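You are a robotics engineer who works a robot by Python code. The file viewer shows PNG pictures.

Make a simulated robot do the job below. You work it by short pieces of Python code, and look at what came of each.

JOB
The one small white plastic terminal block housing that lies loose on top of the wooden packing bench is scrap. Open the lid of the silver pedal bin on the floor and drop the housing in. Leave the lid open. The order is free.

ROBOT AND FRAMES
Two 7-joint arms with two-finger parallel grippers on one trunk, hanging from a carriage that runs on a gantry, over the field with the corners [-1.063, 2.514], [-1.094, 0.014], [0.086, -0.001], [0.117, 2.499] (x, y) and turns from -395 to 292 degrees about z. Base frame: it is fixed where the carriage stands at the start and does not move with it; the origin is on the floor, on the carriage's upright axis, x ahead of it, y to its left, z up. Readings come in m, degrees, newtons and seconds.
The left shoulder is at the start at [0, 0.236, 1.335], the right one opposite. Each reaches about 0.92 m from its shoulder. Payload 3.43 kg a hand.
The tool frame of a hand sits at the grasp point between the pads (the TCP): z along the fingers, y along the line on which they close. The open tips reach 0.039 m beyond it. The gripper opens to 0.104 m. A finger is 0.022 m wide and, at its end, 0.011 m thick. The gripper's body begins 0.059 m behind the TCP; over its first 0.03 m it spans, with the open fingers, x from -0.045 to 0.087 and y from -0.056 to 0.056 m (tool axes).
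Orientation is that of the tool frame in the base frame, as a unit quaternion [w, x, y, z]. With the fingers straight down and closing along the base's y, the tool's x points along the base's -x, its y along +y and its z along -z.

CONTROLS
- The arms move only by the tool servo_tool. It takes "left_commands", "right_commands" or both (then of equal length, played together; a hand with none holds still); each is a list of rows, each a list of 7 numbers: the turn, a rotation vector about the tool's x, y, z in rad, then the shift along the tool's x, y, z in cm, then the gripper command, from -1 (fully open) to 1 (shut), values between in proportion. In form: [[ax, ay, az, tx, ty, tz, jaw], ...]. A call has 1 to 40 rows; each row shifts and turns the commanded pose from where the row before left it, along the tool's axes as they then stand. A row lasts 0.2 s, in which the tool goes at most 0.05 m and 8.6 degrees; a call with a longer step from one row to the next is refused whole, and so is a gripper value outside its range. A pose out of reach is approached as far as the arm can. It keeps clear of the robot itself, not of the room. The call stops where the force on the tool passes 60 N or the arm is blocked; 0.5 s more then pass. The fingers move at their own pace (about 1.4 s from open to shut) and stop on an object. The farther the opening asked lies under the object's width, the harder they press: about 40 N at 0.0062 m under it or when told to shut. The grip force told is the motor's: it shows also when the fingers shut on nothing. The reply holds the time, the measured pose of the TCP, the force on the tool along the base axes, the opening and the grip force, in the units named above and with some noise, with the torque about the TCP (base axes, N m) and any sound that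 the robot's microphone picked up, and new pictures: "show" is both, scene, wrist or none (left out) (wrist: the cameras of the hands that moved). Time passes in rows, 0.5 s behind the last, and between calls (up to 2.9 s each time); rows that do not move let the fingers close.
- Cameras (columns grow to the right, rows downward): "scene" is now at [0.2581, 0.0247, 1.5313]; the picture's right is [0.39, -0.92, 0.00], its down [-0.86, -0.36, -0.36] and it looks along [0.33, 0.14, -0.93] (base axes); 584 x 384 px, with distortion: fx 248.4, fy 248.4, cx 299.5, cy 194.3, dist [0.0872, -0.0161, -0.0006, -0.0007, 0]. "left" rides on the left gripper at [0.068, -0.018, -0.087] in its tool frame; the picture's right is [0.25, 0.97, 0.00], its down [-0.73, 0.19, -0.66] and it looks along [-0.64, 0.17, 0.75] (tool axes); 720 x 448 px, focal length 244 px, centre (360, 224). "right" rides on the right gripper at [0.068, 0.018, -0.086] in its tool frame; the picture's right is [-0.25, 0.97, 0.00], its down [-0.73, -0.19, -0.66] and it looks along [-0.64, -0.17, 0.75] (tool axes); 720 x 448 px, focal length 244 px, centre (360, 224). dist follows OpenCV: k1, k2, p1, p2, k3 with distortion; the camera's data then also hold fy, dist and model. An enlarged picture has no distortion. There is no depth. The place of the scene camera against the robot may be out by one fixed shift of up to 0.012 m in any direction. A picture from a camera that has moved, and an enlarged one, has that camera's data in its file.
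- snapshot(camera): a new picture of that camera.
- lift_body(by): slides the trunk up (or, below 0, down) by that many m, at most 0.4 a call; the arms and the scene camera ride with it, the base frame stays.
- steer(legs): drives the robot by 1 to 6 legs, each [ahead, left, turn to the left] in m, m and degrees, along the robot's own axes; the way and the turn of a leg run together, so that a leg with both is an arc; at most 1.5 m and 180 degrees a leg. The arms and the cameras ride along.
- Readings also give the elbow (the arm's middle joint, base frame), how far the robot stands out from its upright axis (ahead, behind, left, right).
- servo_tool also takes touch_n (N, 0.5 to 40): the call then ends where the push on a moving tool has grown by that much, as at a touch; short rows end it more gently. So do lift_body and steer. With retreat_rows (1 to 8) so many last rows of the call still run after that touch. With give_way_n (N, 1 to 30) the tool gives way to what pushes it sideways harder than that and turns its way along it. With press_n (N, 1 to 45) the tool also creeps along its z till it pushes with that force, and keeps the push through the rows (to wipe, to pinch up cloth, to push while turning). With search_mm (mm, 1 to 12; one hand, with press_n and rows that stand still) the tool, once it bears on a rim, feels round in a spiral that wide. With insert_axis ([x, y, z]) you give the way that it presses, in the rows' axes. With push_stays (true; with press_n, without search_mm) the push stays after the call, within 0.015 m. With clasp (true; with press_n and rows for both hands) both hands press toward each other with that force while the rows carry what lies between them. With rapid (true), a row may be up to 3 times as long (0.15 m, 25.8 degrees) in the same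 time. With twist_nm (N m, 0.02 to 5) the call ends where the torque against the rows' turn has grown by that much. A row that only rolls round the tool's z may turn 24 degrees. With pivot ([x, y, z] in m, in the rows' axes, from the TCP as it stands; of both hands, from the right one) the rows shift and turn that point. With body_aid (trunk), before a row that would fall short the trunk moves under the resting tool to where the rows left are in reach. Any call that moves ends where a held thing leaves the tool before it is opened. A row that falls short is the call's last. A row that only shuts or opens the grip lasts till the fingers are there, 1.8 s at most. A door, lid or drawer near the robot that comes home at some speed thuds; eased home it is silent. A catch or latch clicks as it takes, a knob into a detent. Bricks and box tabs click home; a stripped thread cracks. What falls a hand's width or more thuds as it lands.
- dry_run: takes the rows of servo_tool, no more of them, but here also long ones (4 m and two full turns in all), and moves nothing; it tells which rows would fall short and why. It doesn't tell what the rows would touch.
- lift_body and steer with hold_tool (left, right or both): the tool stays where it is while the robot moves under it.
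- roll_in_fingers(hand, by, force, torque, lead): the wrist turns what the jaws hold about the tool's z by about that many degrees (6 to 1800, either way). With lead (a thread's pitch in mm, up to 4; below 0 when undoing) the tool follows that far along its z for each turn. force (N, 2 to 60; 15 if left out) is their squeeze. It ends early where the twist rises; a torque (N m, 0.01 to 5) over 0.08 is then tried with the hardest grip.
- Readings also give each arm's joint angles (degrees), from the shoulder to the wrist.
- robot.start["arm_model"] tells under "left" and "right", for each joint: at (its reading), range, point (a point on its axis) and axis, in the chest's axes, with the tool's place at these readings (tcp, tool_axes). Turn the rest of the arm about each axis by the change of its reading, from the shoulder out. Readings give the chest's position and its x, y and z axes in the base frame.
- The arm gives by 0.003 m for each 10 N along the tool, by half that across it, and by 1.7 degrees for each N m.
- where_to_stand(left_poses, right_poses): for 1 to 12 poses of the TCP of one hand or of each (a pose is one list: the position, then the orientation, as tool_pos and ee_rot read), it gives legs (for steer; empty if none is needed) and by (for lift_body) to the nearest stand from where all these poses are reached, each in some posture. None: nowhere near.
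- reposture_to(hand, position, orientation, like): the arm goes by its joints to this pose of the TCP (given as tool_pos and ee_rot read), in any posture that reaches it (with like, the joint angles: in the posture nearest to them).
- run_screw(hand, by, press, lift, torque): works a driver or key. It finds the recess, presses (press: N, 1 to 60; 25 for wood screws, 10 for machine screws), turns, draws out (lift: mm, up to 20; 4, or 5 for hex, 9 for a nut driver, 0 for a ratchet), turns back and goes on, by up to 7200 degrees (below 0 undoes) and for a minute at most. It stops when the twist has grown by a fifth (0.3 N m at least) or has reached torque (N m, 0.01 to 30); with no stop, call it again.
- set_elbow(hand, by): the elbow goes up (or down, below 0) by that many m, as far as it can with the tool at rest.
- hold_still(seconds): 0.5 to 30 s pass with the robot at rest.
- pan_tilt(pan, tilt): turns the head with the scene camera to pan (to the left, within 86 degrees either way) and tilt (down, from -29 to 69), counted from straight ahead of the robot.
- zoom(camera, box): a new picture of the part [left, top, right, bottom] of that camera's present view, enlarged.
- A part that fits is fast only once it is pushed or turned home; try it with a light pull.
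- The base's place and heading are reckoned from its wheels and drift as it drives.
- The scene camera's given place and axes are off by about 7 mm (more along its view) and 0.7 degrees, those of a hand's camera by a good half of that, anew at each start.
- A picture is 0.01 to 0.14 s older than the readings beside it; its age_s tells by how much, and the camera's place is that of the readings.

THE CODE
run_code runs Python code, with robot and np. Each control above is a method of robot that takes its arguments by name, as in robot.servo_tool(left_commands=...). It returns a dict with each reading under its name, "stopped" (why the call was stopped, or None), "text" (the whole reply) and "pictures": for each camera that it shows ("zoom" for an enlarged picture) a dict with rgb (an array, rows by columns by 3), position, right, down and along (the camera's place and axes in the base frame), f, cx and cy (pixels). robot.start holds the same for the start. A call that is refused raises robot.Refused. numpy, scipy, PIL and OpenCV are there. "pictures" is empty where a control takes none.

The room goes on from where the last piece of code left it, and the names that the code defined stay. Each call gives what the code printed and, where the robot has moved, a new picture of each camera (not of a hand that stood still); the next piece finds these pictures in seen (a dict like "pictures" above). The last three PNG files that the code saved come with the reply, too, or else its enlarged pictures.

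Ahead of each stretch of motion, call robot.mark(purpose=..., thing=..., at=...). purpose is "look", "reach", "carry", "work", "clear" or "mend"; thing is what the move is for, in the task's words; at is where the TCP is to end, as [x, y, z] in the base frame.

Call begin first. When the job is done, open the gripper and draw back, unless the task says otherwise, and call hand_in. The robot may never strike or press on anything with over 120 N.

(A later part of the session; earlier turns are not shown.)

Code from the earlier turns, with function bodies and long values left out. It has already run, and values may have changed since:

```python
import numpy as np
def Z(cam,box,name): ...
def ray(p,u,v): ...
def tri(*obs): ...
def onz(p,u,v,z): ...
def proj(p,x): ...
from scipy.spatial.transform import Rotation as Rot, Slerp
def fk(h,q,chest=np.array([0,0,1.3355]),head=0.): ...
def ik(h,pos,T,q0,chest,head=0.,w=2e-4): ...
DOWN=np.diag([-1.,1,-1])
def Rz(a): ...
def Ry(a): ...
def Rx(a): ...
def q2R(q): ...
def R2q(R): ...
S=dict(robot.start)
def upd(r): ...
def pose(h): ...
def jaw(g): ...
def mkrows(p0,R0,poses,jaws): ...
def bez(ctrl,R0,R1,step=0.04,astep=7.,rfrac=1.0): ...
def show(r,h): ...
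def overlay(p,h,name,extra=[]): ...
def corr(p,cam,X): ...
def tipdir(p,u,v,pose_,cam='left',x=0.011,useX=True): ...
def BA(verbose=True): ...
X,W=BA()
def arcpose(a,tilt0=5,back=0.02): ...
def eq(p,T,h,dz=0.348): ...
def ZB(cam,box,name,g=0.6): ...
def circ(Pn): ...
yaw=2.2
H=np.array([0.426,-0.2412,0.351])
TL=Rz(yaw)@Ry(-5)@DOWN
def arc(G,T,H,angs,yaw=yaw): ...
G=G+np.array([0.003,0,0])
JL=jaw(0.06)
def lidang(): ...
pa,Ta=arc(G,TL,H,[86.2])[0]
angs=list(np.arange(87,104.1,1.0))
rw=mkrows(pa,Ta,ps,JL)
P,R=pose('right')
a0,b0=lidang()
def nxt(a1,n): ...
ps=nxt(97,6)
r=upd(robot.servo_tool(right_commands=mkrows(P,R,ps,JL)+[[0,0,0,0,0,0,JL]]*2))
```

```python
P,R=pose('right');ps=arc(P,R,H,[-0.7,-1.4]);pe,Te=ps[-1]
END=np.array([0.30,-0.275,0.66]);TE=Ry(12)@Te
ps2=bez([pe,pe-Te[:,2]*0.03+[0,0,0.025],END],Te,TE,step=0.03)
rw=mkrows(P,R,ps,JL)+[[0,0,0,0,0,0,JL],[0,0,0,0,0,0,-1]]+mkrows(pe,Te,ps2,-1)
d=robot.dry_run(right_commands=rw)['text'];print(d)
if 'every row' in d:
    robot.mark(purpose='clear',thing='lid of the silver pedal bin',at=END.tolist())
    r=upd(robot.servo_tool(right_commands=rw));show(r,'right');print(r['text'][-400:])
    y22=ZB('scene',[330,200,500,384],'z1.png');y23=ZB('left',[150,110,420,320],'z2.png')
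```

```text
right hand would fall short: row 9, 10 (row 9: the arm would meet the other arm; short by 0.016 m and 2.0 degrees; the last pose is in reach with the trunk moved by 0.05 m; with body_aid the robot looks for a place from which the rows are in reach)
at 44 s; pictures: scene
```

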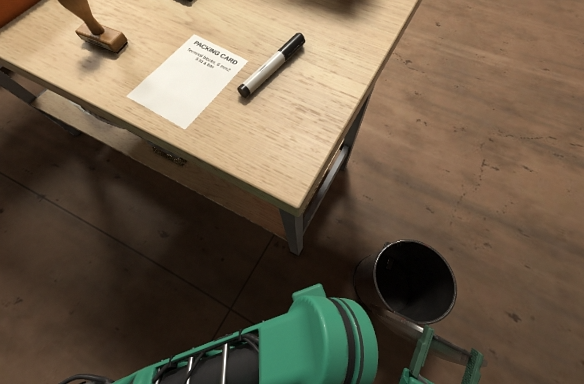

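```python
PL,RL=pose('left');DROP=np.array([0.545,-0.235,0.45]);TD=Rz(-46)@Ry(-15)@DOWN
psl=bez([PL,[0.50,-0.17,0.68],DROP],RL,TD,step=0.035)
print('left alone',robot.dry_run(left_commands=mkrows(PL,RL,psl,1))['text'])
cands={}
for name,END,yw,pt in [('a',[0.33,-0.36,0.70],-25,25),('b',[0.35,-0.34,0.69],-20,30),('c',[0.33,-0.38,0.68],-30,20),('d',[0.36,-0.38,0.70],-25,35)]:
    END=np.array(END);TE=Rz(yw)@Ry(pt)@Te
    ps2=bez([pe,pe+[-0.02,0,0.075],END],Te,TE,step=0.03)
    rw=mkrows(P,R,ps,JL)+[[0,0,0,0,0,0,JL],[0,0,0,0,0,0,-1]]+mkrows(pe,Te,ps2,-1)
    rl=mkrows(PL,RL,psl,1)
    print(name,len(rw),robot.dry_run(right_commands=rw+[[0,0,0,0,0,0,-1]]*len(rl),left_commands=[[0,0,0,0,0,0,1]]*len(rw)+rl)['text'])
    cands[name]=(END,TE,ps2,rw)
```

```text
left alone every row is in reach
a 12 right hand would fall short: row 6 (row 6: joint 5 at its end (1 is at the shoulder); short by 0.019 m and 4.0 degrees; the last pose is in reach with the trunk moved by 0.05 m; with body_aid the robot looks for a place from which the rows are in reach)
b 12 right hand would fall short: row 6, 10, 11 (row 6: joint 5 at its end (1 is at the shoulder); short by 0.008 m and 2.0 degrees; the last pose is in reach with the trunk moved by 0.05 m; with body_aid the robot looks for a place from which the rows are in reach)
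c 13 right hand would fall short: row 5, 7 (row 5: joint 5 at its end (1 is at the shoulder); short by 0.005 m and 1.0 degrees; another posture of the arm reaches the last pose; with body_aid the robot looks for a place from which the rows are in reach)
d 13 right hand would fall short: row 10, 11, 12 (row 10: joint 2, 4 at its end (1 is at the shoulder); short by 0.026 m and 6.0 degrees; the last pose is in reach with the trunk moved by 0.05 m; with body_aid the robot looks for a place from which the rows are in reach)
at 44 s; pictures: scene
```

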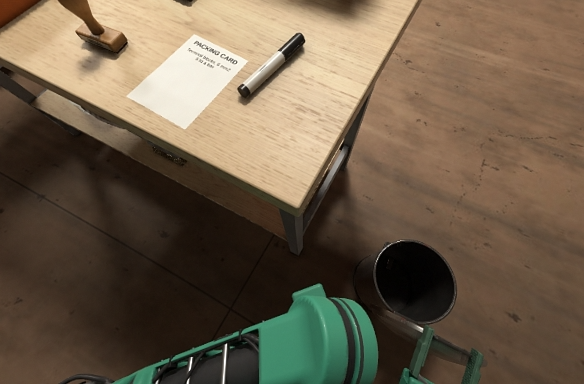

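```python
for name,dv,yw,pt in [('e',[-0.045,-0.005,0.035],0,8),('f',[-0.05,-0.01,0.04],0,12),('g',[-0.04,-0.02,0.05],0,15),('h',[-0.045,-0.01,0.03],0,18),('i',[-0.035,-0.015,0.05],0,8)]:
    END=pe+np.array(dv);TE=Rz(yw)@Ry(pt)@Te
    ps2=bez([pe,pe+np.array(dv)*[0.5,0,0.5],END],Te,TE,step=0.022)
    rw=mkrows(P,R,ps,JL)+[[0,0,0,0,0,0,JL],[0,0,0,0,0,0,-1]]+mkrows(pe,Te,ps2,-1)
    q=np.array(S['right_joint angles'])
    for p,T in ps2:q,e,er=ik('right',p,T,q,np.array(S['chest position']),4.75)
    print(name,len(rw),q.round(0),round(e,4),robot.dry_run(right_commands=rw+[[0,0,0,0,0,0,-1]]*len(rl),left_commands=[[0,0,0,0,0,0,1]]*len(rw)+rl)['text'])
    cands[name]=(END,TE,ps2,rw)
```

```text
e 9 [  58.  -64.   -5.  132.  130.  -73. -103.] 0.0 every row is in reach
f 9 [ 69. -66.  -5. 136. 123. -82. -93.] 0.0 every row is in reach
g 10 [ 64. -66.  -4. 139. 118. -73. -92.] 0.0 every row is in reach
h 9 [ 61. -66.  -6. 139. 116. -69. -94.] 0.0 every row is in reach
i 9 [  56.  -64.   -3.  134.  129.  -69. -102.] 0.0 every row is in reach
at 44 s; pictures: scene
```

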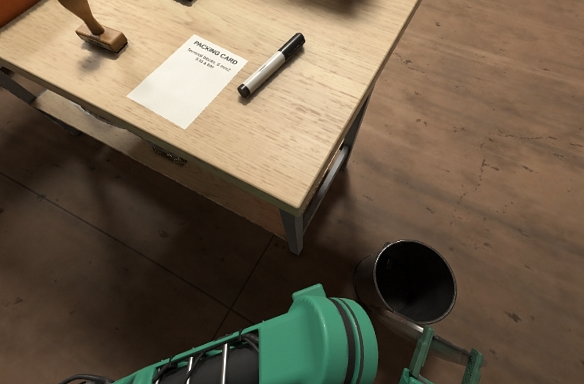

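```python
END,TE,ps2,rw=cands['e']
robot.mark(purpose='clear',thing='lid of the silver pedal bin',at=END.tolist())
r=upd(robot.servo_tool(right_commands=rw));print(r['text'])
y22=ZB('scene',[330,200,500,384],'z1.png');y23=ZB('left',[150,110,420,320],'z2.png')
```

```text
time: 46.8
left_tool_pos: [0.3075, 0.0068, 0.6762]
left_ee_rot: [-0.001, 0.369, 0.929, 0.003]
left_ft_force: [-1.0, -0.4, -0.4]
left_wrist_torque: [0.03, 0.0, 0.02]
left_finger_gap: 0.0291
left_grasp_force: 39.8
left_joint angles: [-48.1, -48.7, 74.9, 89.5, 112.7, 156.2, 112.9]
left_elbow: [0.0501, 0.2513, 0.7619]
right_tool_pos: [0.3309, -0.2485, 0.6339]
right_ee_rot: [0.723, -0.011, 0.69, 0.014]
right_ft_force: [0.0, -0.2, -0.2]
right_wrist_torque: [0.02, -0.02, -0.02]
right_finger_gap: 0.104
right_grasp_force: 0.1
right_joint angles: [60.5, -64.6, -4.9, 131.2, 130.0, -74.8, -102.4]
right_elbow: [-0.0599, 0.0034, 0.8363]
right joints allow a turn about the tool's z of: [270.0, -70.0]
trunk travel left (down, up): [-0.01, 0.63]
robot x, y, heading: [0.0827, 0.0037, 4.7]
stands out: [0.289, 0.214, 0.416, 0.338]
chest position: [0.08, 0.0027, 0.9967]
chest axes: [[0.9965, 0.0831, 0.0001], [-0.0831, 0.9965, 0.0], [-0.0001, 0.0, 1.0]]
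head pan, tilt: [23.0, 68.8]
at 47 s; pictures: scene, right, z1.png, z2.png
```

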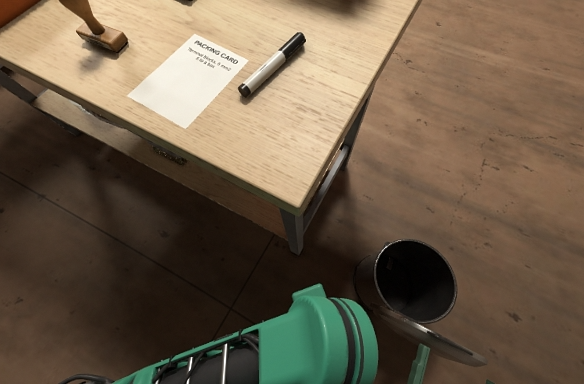

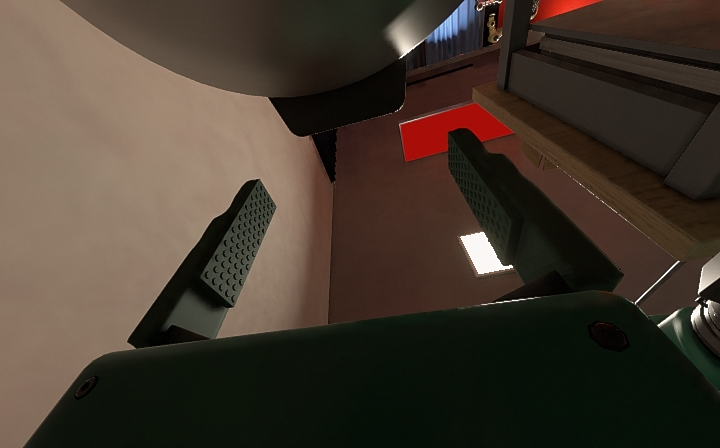

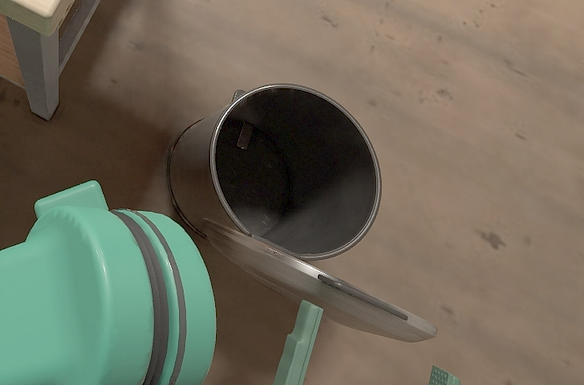

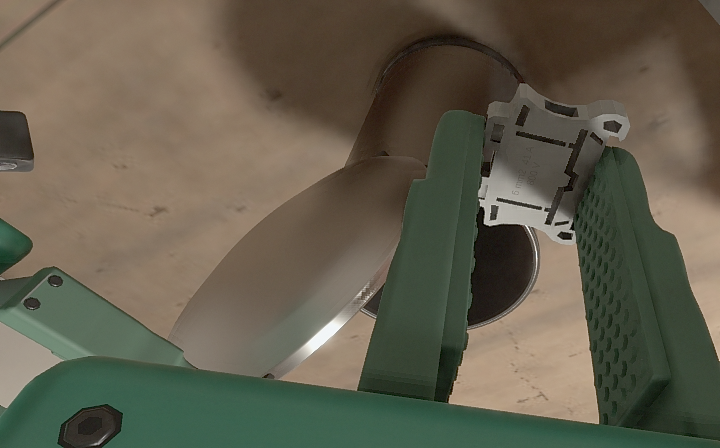

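```python
PL,RL=pose('left')
# lid as points
M=Rot.from_rotvec(Rz(yaw)@np.array([0,-1.,0])*np.radians(95)).as_matrix()
lid=[]
for rr in np.linspace(0,0.126,8):
    for t in np.linspace(0,2*np.pi,60):
        for zz in (0.342,0.36+0.04*(1-(rr/0.126)**2)):lid.append(H+M@(np.array([0.547+rr*np.cos(t),-0.237+rr*np.sin(t),zz])-H))
for yy in np.linspace(-0.27,-0.195,8):lid.append(H+M@(np.array([0.692,yy,0.355])-H))
lid=np.array(lid)
bench=np.array([[0.417,0.094,z] for z in np.linspace(0.3,0.9,30)]+[[x,0.094,0.87] for x in np.linspace(0.417,0.8,20)])
def boxd(Pn,p,T,lo,hi):
    l=(Pn-p)@T;return np.linalg.norm(np.maximum(0,np.maximum(lo-l,l-hi)),axis=1).min()
def segd(Pn,a,b):
    u=b-a;t=np.clip((Pn-a)@u/(u@u),0,1);return np.linalg.norm(Pn-a-t[:,None]*u,axis=1).min()
DROP=np.array([0.54,-0.222,0.445]);TD=Rz(-46)@Ry(-16)@Rz(-40)@DOWN
psl=bez([PL,[0.50,-0.15,0.66],DROP],RL,TD,step=0.03,rfrac=0.85)
q=np.array(S['left_joint angles']);ch=np.array(S['chest position'])
for p,T in psl:
    q,e,er=ik('left',p,T,q,ch,4.75);J=fk('left',q,ch,4.75)[2]
    f=lambda Pn:round(min(boxd(Pn,p,T,np.array([-.045,-.067,-.16]),np.array([.095,.067,-.059])),boxd(Pn,p,T,np.array([-.02,-.04,-.06]),np.array([.02,.04,.03])),segd(Pn,J[3],J[5])-0.07,segd(Pn,J[5],p-T[:,2]*.15)-0.065),3)
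    print(p,q.round(0),round(e,4),'lid',f(lid),'bench',f(bench))
rl=mkrows(PL,RL,psl,1);print(robot.dry_run(left_commands=rl)['text'])
```

```text
[0.315 0.001 0.675] [-48. -47.  75.  88. 113. 155. 112.] 0.0 lid 0.169 bench 0.07
[ 0.331 -0.013  0.673] [-48. -42.  73.  84. 115. 153. 112.] 0.0 lid 0.152 bench 0.069
[ 0.353 -0.031  0.669] [-48. -35.  70.  80. 118. 149. 111.] 0.0 lid 0.129 bench 0.064
[ 0.374 -0.048  0.663] [-48. -28.  67.  76. 121. 145. 111.] 0.0 lid 0.106 bench 0.055
[ 0.394 -0.066  0.656] [-48. -22.  64.  73. 124. 140. 111.] 0.0 lid 0.084 bench 0.048
[ 0.414 -0.084  0.646] [-48. -17.  60.  69. 128. 135. 112.] 0.0 lid 0.063 bench 0.053
[ 0.433 -0.101  0.635] [-48. -11.  56.  66. 132. 129. 112.] 0.0 lid 0.043 bench 0.067
[ 0.45  -0.118  0.621] [-48.  -6.  52.  62. 136. 124. 113.] 0.0 lid 0.025 bench 0.067
[ 0.467 -0.134  0.605] [-48.  -1.  48.  59. 140. 117. 113.] 0.0 lid 0.023 bench 0.067
[ 0.482 -0.149  0.587] [-48.   4.  44.  55. 143. 111. 113.] 0.0 lid 0.029 bench 0.067
[ 0.496 -0.164  0.567] [-48.   8.  40.  51. 147. 104. 113.] 0.0 lid 0.032 bench 0.067
[ 0.508 -0.177  0.546] [-48.  13.  35.  47. 150.  97. 113.] 0.0 lid 0.022 bench 0.067
[ 0.518 -0.19   0.523] [-48.  17.  30.  43. 154.  90. 113.] 0.0 lid 0.024 bench 0.068
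[ 0.527 -0.201  0.499] [-48.  23.  25.  38. 157.  83. 113.] 0.0 lid 0.028 bench 0.068
[ 0.534 -0.212  0.473] [-48.  31.  18.  32. 159.  76. 116.] 0.0 lid 0.03 bench 0.07
[ 0.538 -0.219  0.454] [-48.  38.  11.  26. 162.  70. 118.] 0.0 lid 0.03 bench 0.071
[ 0.54  -0.222  0.445] [-48.  44.   6.  23. 163.  66. 119.] 0.0 lid 0.03 bench 0.072
every row is in reach
at 47 s; pictures: scene
```

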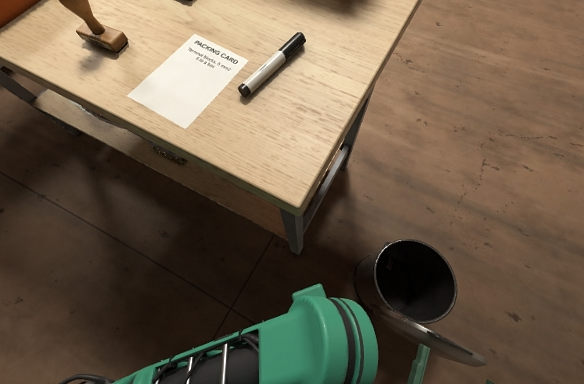

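```python
DROP=np.array([0.546,-0.218,0.452])
psl=bez([PL,[0.525,-0.175,0.70],DROP],RL,TD,step=0.03,rfrac=0.85)
q=np.array(S['left_joint angles']);mins=[]
for p,T in psl:
    q,e,er=ik('left',p,T,q,ch,4.75);J=fk('left',q,ch,4.75)[2];mins.append((f(lid),f(bench)))
print(np.min(mins,axis=0),q.round(0))
rl=mkrows(PL,RL,psl,1);d=robot.dry_run(left_commands=rl)['text'];print(d)
if 'every row' in d and np.min(mins)>0.02:
    robot.mark(purpose='carry',thing='white terminal block housing',at=DROP.tolist())
    r=upd(robot.servo_tool(left_commands=rl));show(r,'left');print(r['text'][-300:])
    y24=ZB('scene',[330,200,500,384],'z1.png')
```

```text
[0.038 0.05 ] [-48.  42.   8.  23. 163.  67. 118.]
every row is in reach
stopped None t 50.7
  tool_pos [0.5449, -0.2204, 0.4517]
  ee_rot [0.14, 0.675, 0.724, -0.011]
  ft_force [-0.3, -0.4, -0.2]
  wrist_torque [0.04, 0.03, 0.02]
  finger_gap 0.0291
  grasp_force 40.4
  joint angles [-47.8, 45.5, 4.7, 20.6, 164.1, 63.9, 119.0]
  elbow [0.2504, 0.0587, 0.8203]
of: [290.0, -50.0]
trunk travel left (down, up): [-0.018, 0.622]
robot x, y, heading: [0.0827, 0.0037, 4.7]
stands out: [0.49, 0.213, 0.336, 0.338]
chest position: [0.0814, 0.0032, 1.005]
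chest axes: [[0.9965, 0.0831, 0.0001], [-0.0831, 0.9965, 0.0], [-0.0001, 0.0, 1.0]]
head pan, tilt: [23.0, 68.8]
at 51 s; pictures: scene, left, z1.png
```

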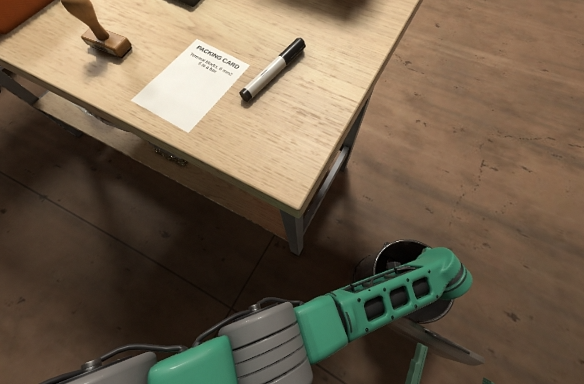

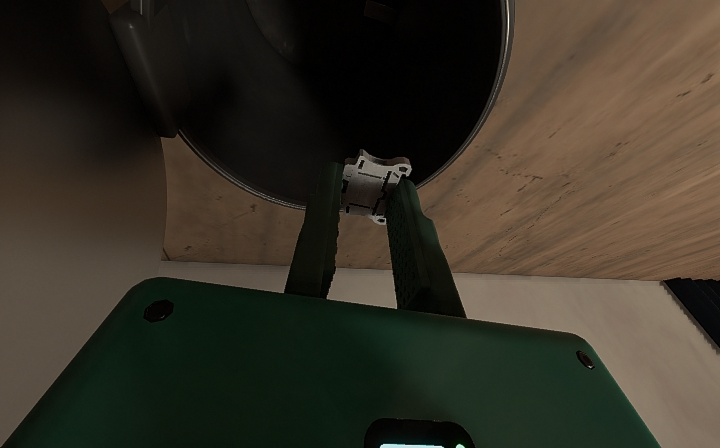

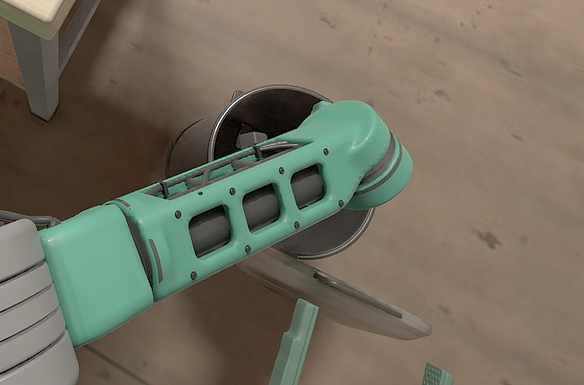

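```python
cp=corr(seen['left'],'left',X)
cc,rr=circ([onz(cp,u,v,0.345) for u,v in [(510,10),(503,75),(470,142),(425,183),(300,206),(240,184),(185,137)]])
P,R=pose('left');hp=P+R[:,2]*0.023;print(cc,rr,hp)
if np.linalg.norm(hp[:2]-cc)<0.04:
    robot.mark(purpose='clear',thing='white terminal block housing',at=P.tolist())
    r=upd(robot.servo_tool(left_commands=[[0,0,0,0,0,0,-1]]));print(r['text'])
    y25=ZB('left',[200,0,520,200],'z1.png',0.5)
```

```text
[ 0.545 -0.234] 0.12087109095305122 [ 0.549 -0.225  0.43 ]
time: 52.5
left_tool_pos: [0.5449, -0.2205, 0.452]
left_ee_rot: [0.138, 0.675, 0.724, -0.01]
left_ft_force: [-0.3, 0.5, -0.3]
left_mean force: [-0.06, 0.24, 0.14]
left_wrist_torque: [-0.02, 0.0, 0.02]
left_finger_gap: 0.1041
left_grasp_force: 0.1
left_joint angles: [-47.9, 46.5, 3.9, 20.0, 164.0, 63.9, 119.1]
left_elbow: [0.2565, 0.0566, 0.8204]
right_tool_pos: [0.3311, -0.2487, 0.634]
right_ee_rot: [0.724, -0.013, 0.689, 0.015]
right_ft_force: [-0.2, -0.5, 0.5]
right_mean force: [-0.19, -0.01, 0.22]
right_wrist_torque: [-0.04, -0.02, -0.02]
right_finger_gap: 0.104
right_grasp_force: 0.0
right_joint angles: [60.4, -63.6, -4.7, 129.3, 130.6, -75.3, -103.1]
right_elbow: [-0.0566, 0.0004, 0.8385]
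left joints allow a turn about the tool's z of: [290.0, -50.0]
trunk travel left (down, up): [-0.018, 0.622]
robot x, y, heading: [0.0827, 0.0037, 4.7]
stands out: [0.513, 0.213, 0.336, 0.338]
chest position: [0.0814, 0.0031, 1.005]
chest axes: [[0.9965, 0.0831, 0.0001], [-0.0831, 0.9965, -0.0001], [-0.0001, 0.0001, 1.0]]
head pan, tilt: [23.0, 68.8]
heard: thud
at 52 s; pictures: scene, left, z1.png
```

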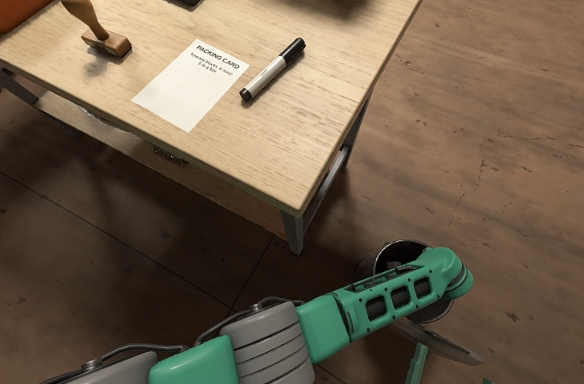

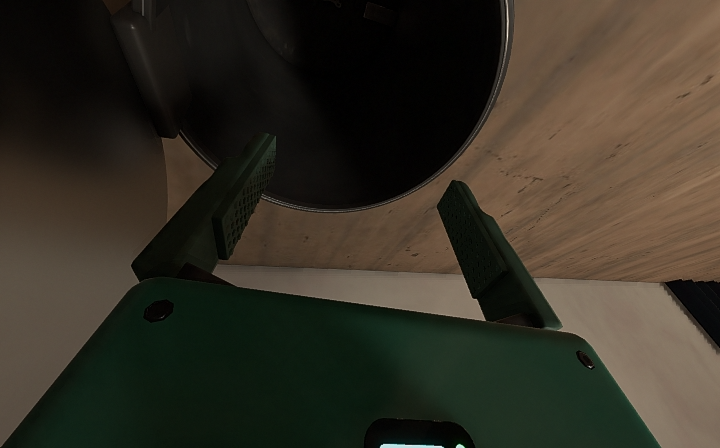

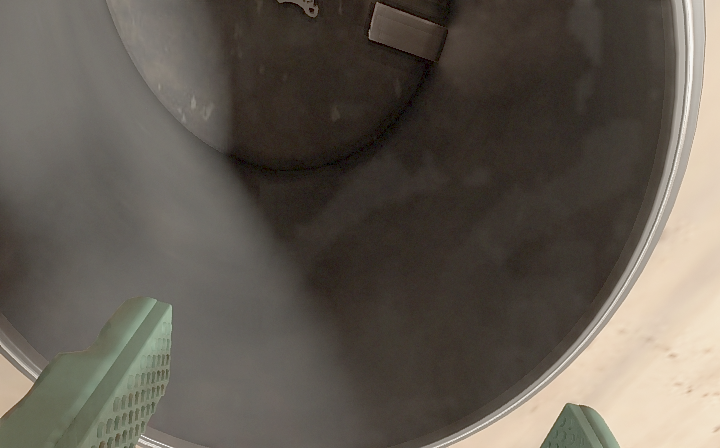

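```python
robot.mark(purpose='clear',thing='silver pedal bin',at=[0.545,-0.22,0.70])
r=upd(robot.lift_body(by=0.25));print(r['text'])
y26=ZB('scene',[320,200,480,350],'z1.png')
pl5=robot.snapshot(camera='left')['pictures']['left'];c=proj(corr(pl5,'left',X),[0.545,-0.235,0.2]);print(c)
y27=ZB('left',[int(c[0]-110),0,int(c[0]+110),137],'z2.png',0.5)
y28=ZB('scene',[0,0,380,220],'z3.png',1)
```

```text
time: 56.1
left_tool_pos: [0.545, -0.2207, 0.7014]
left_ee_rot: [0.138, 0.675, 0.724, -0.01]
left_ft_force: [0.1, 0.0, -0.4]
left_wrist_torque: [-0.01, -0.03, 0.01]
left_finger_gap: 0.1041
left_grasp_force: 0.1
left_joint angles: [-47.9, 45.6, 5.0, 20.4, 163.8, 64.5, 118.9]
left_elbow: [0.2512, 0.0566, 1.0697]
right_tool_pos: [0.3299, -0.2484, 0.8832]
right_ee_rot: [0.724, -0.012, 0.689, 0.015]
right_ft_force: [0.1, 0.7, -0.9]
right_wrist_torque: [0.02, 0.02, -0.03]
right_finger_gap: 0.104
right_grasp_force: 0.0
right_joint angles: [60.8, -63.6, -4.9, 129.5, 130.5, -75.7, -102.8]
right_elbow: [-0.0568, 0.0049, 1.089]
trunk travel left (down, up): [-0.268, 0.372]
robot x, y, heading: [0.0826, 0.0037, 4.7]
stands out: [0.513, 0.211, 0.336, 0.338]
chest position: [0.0791, 0.0034, 1.2533]
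chest axes: [[0.9965, 0.0831, 0.0], [-0.0831, 0.9965, 0.0], [0.0, 0.0, 1.0]]
head pan, tilt: [23.0, 68.8]
[324.293 -21.381]
at 56 s; pictures: scene, right, left, z1.png, z2.png, z3.png
```

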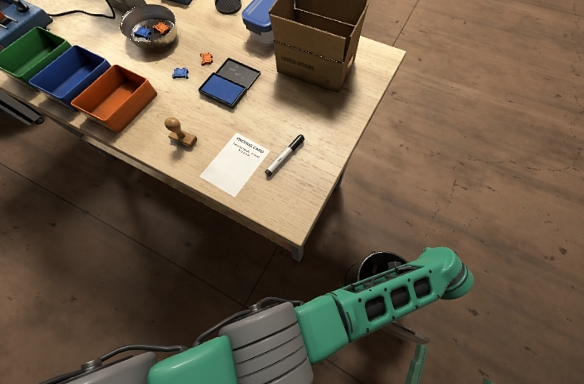

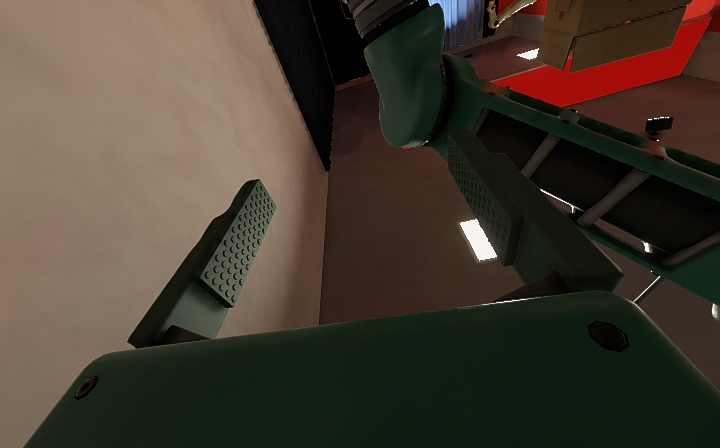

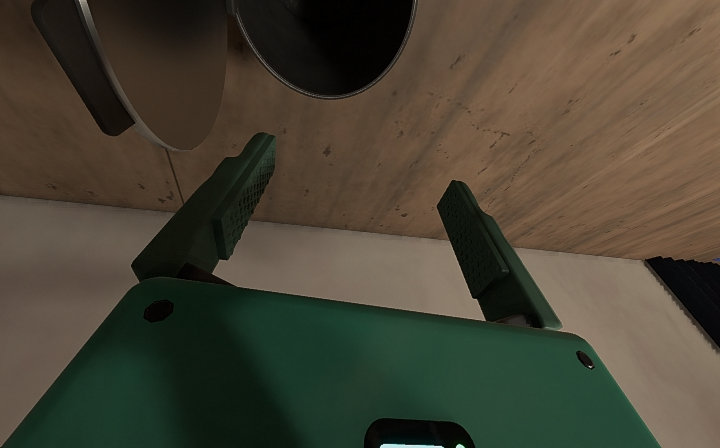

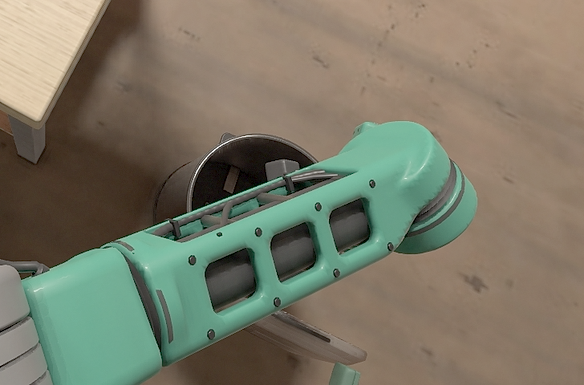

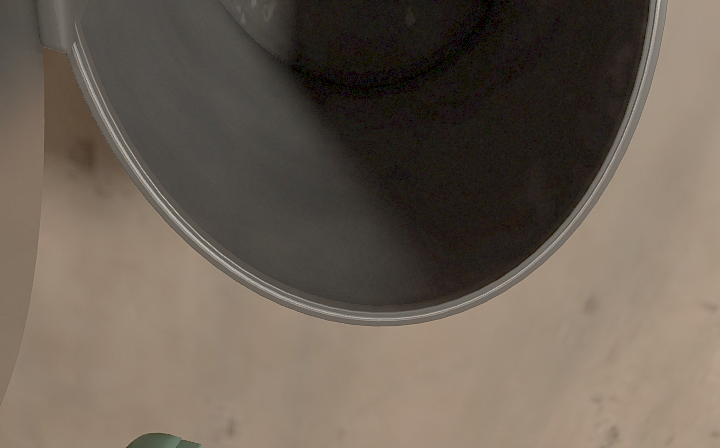

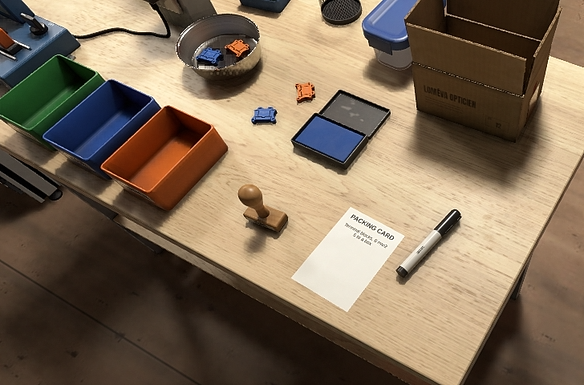

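Request:
hand_in()

```text
Handed in.
```

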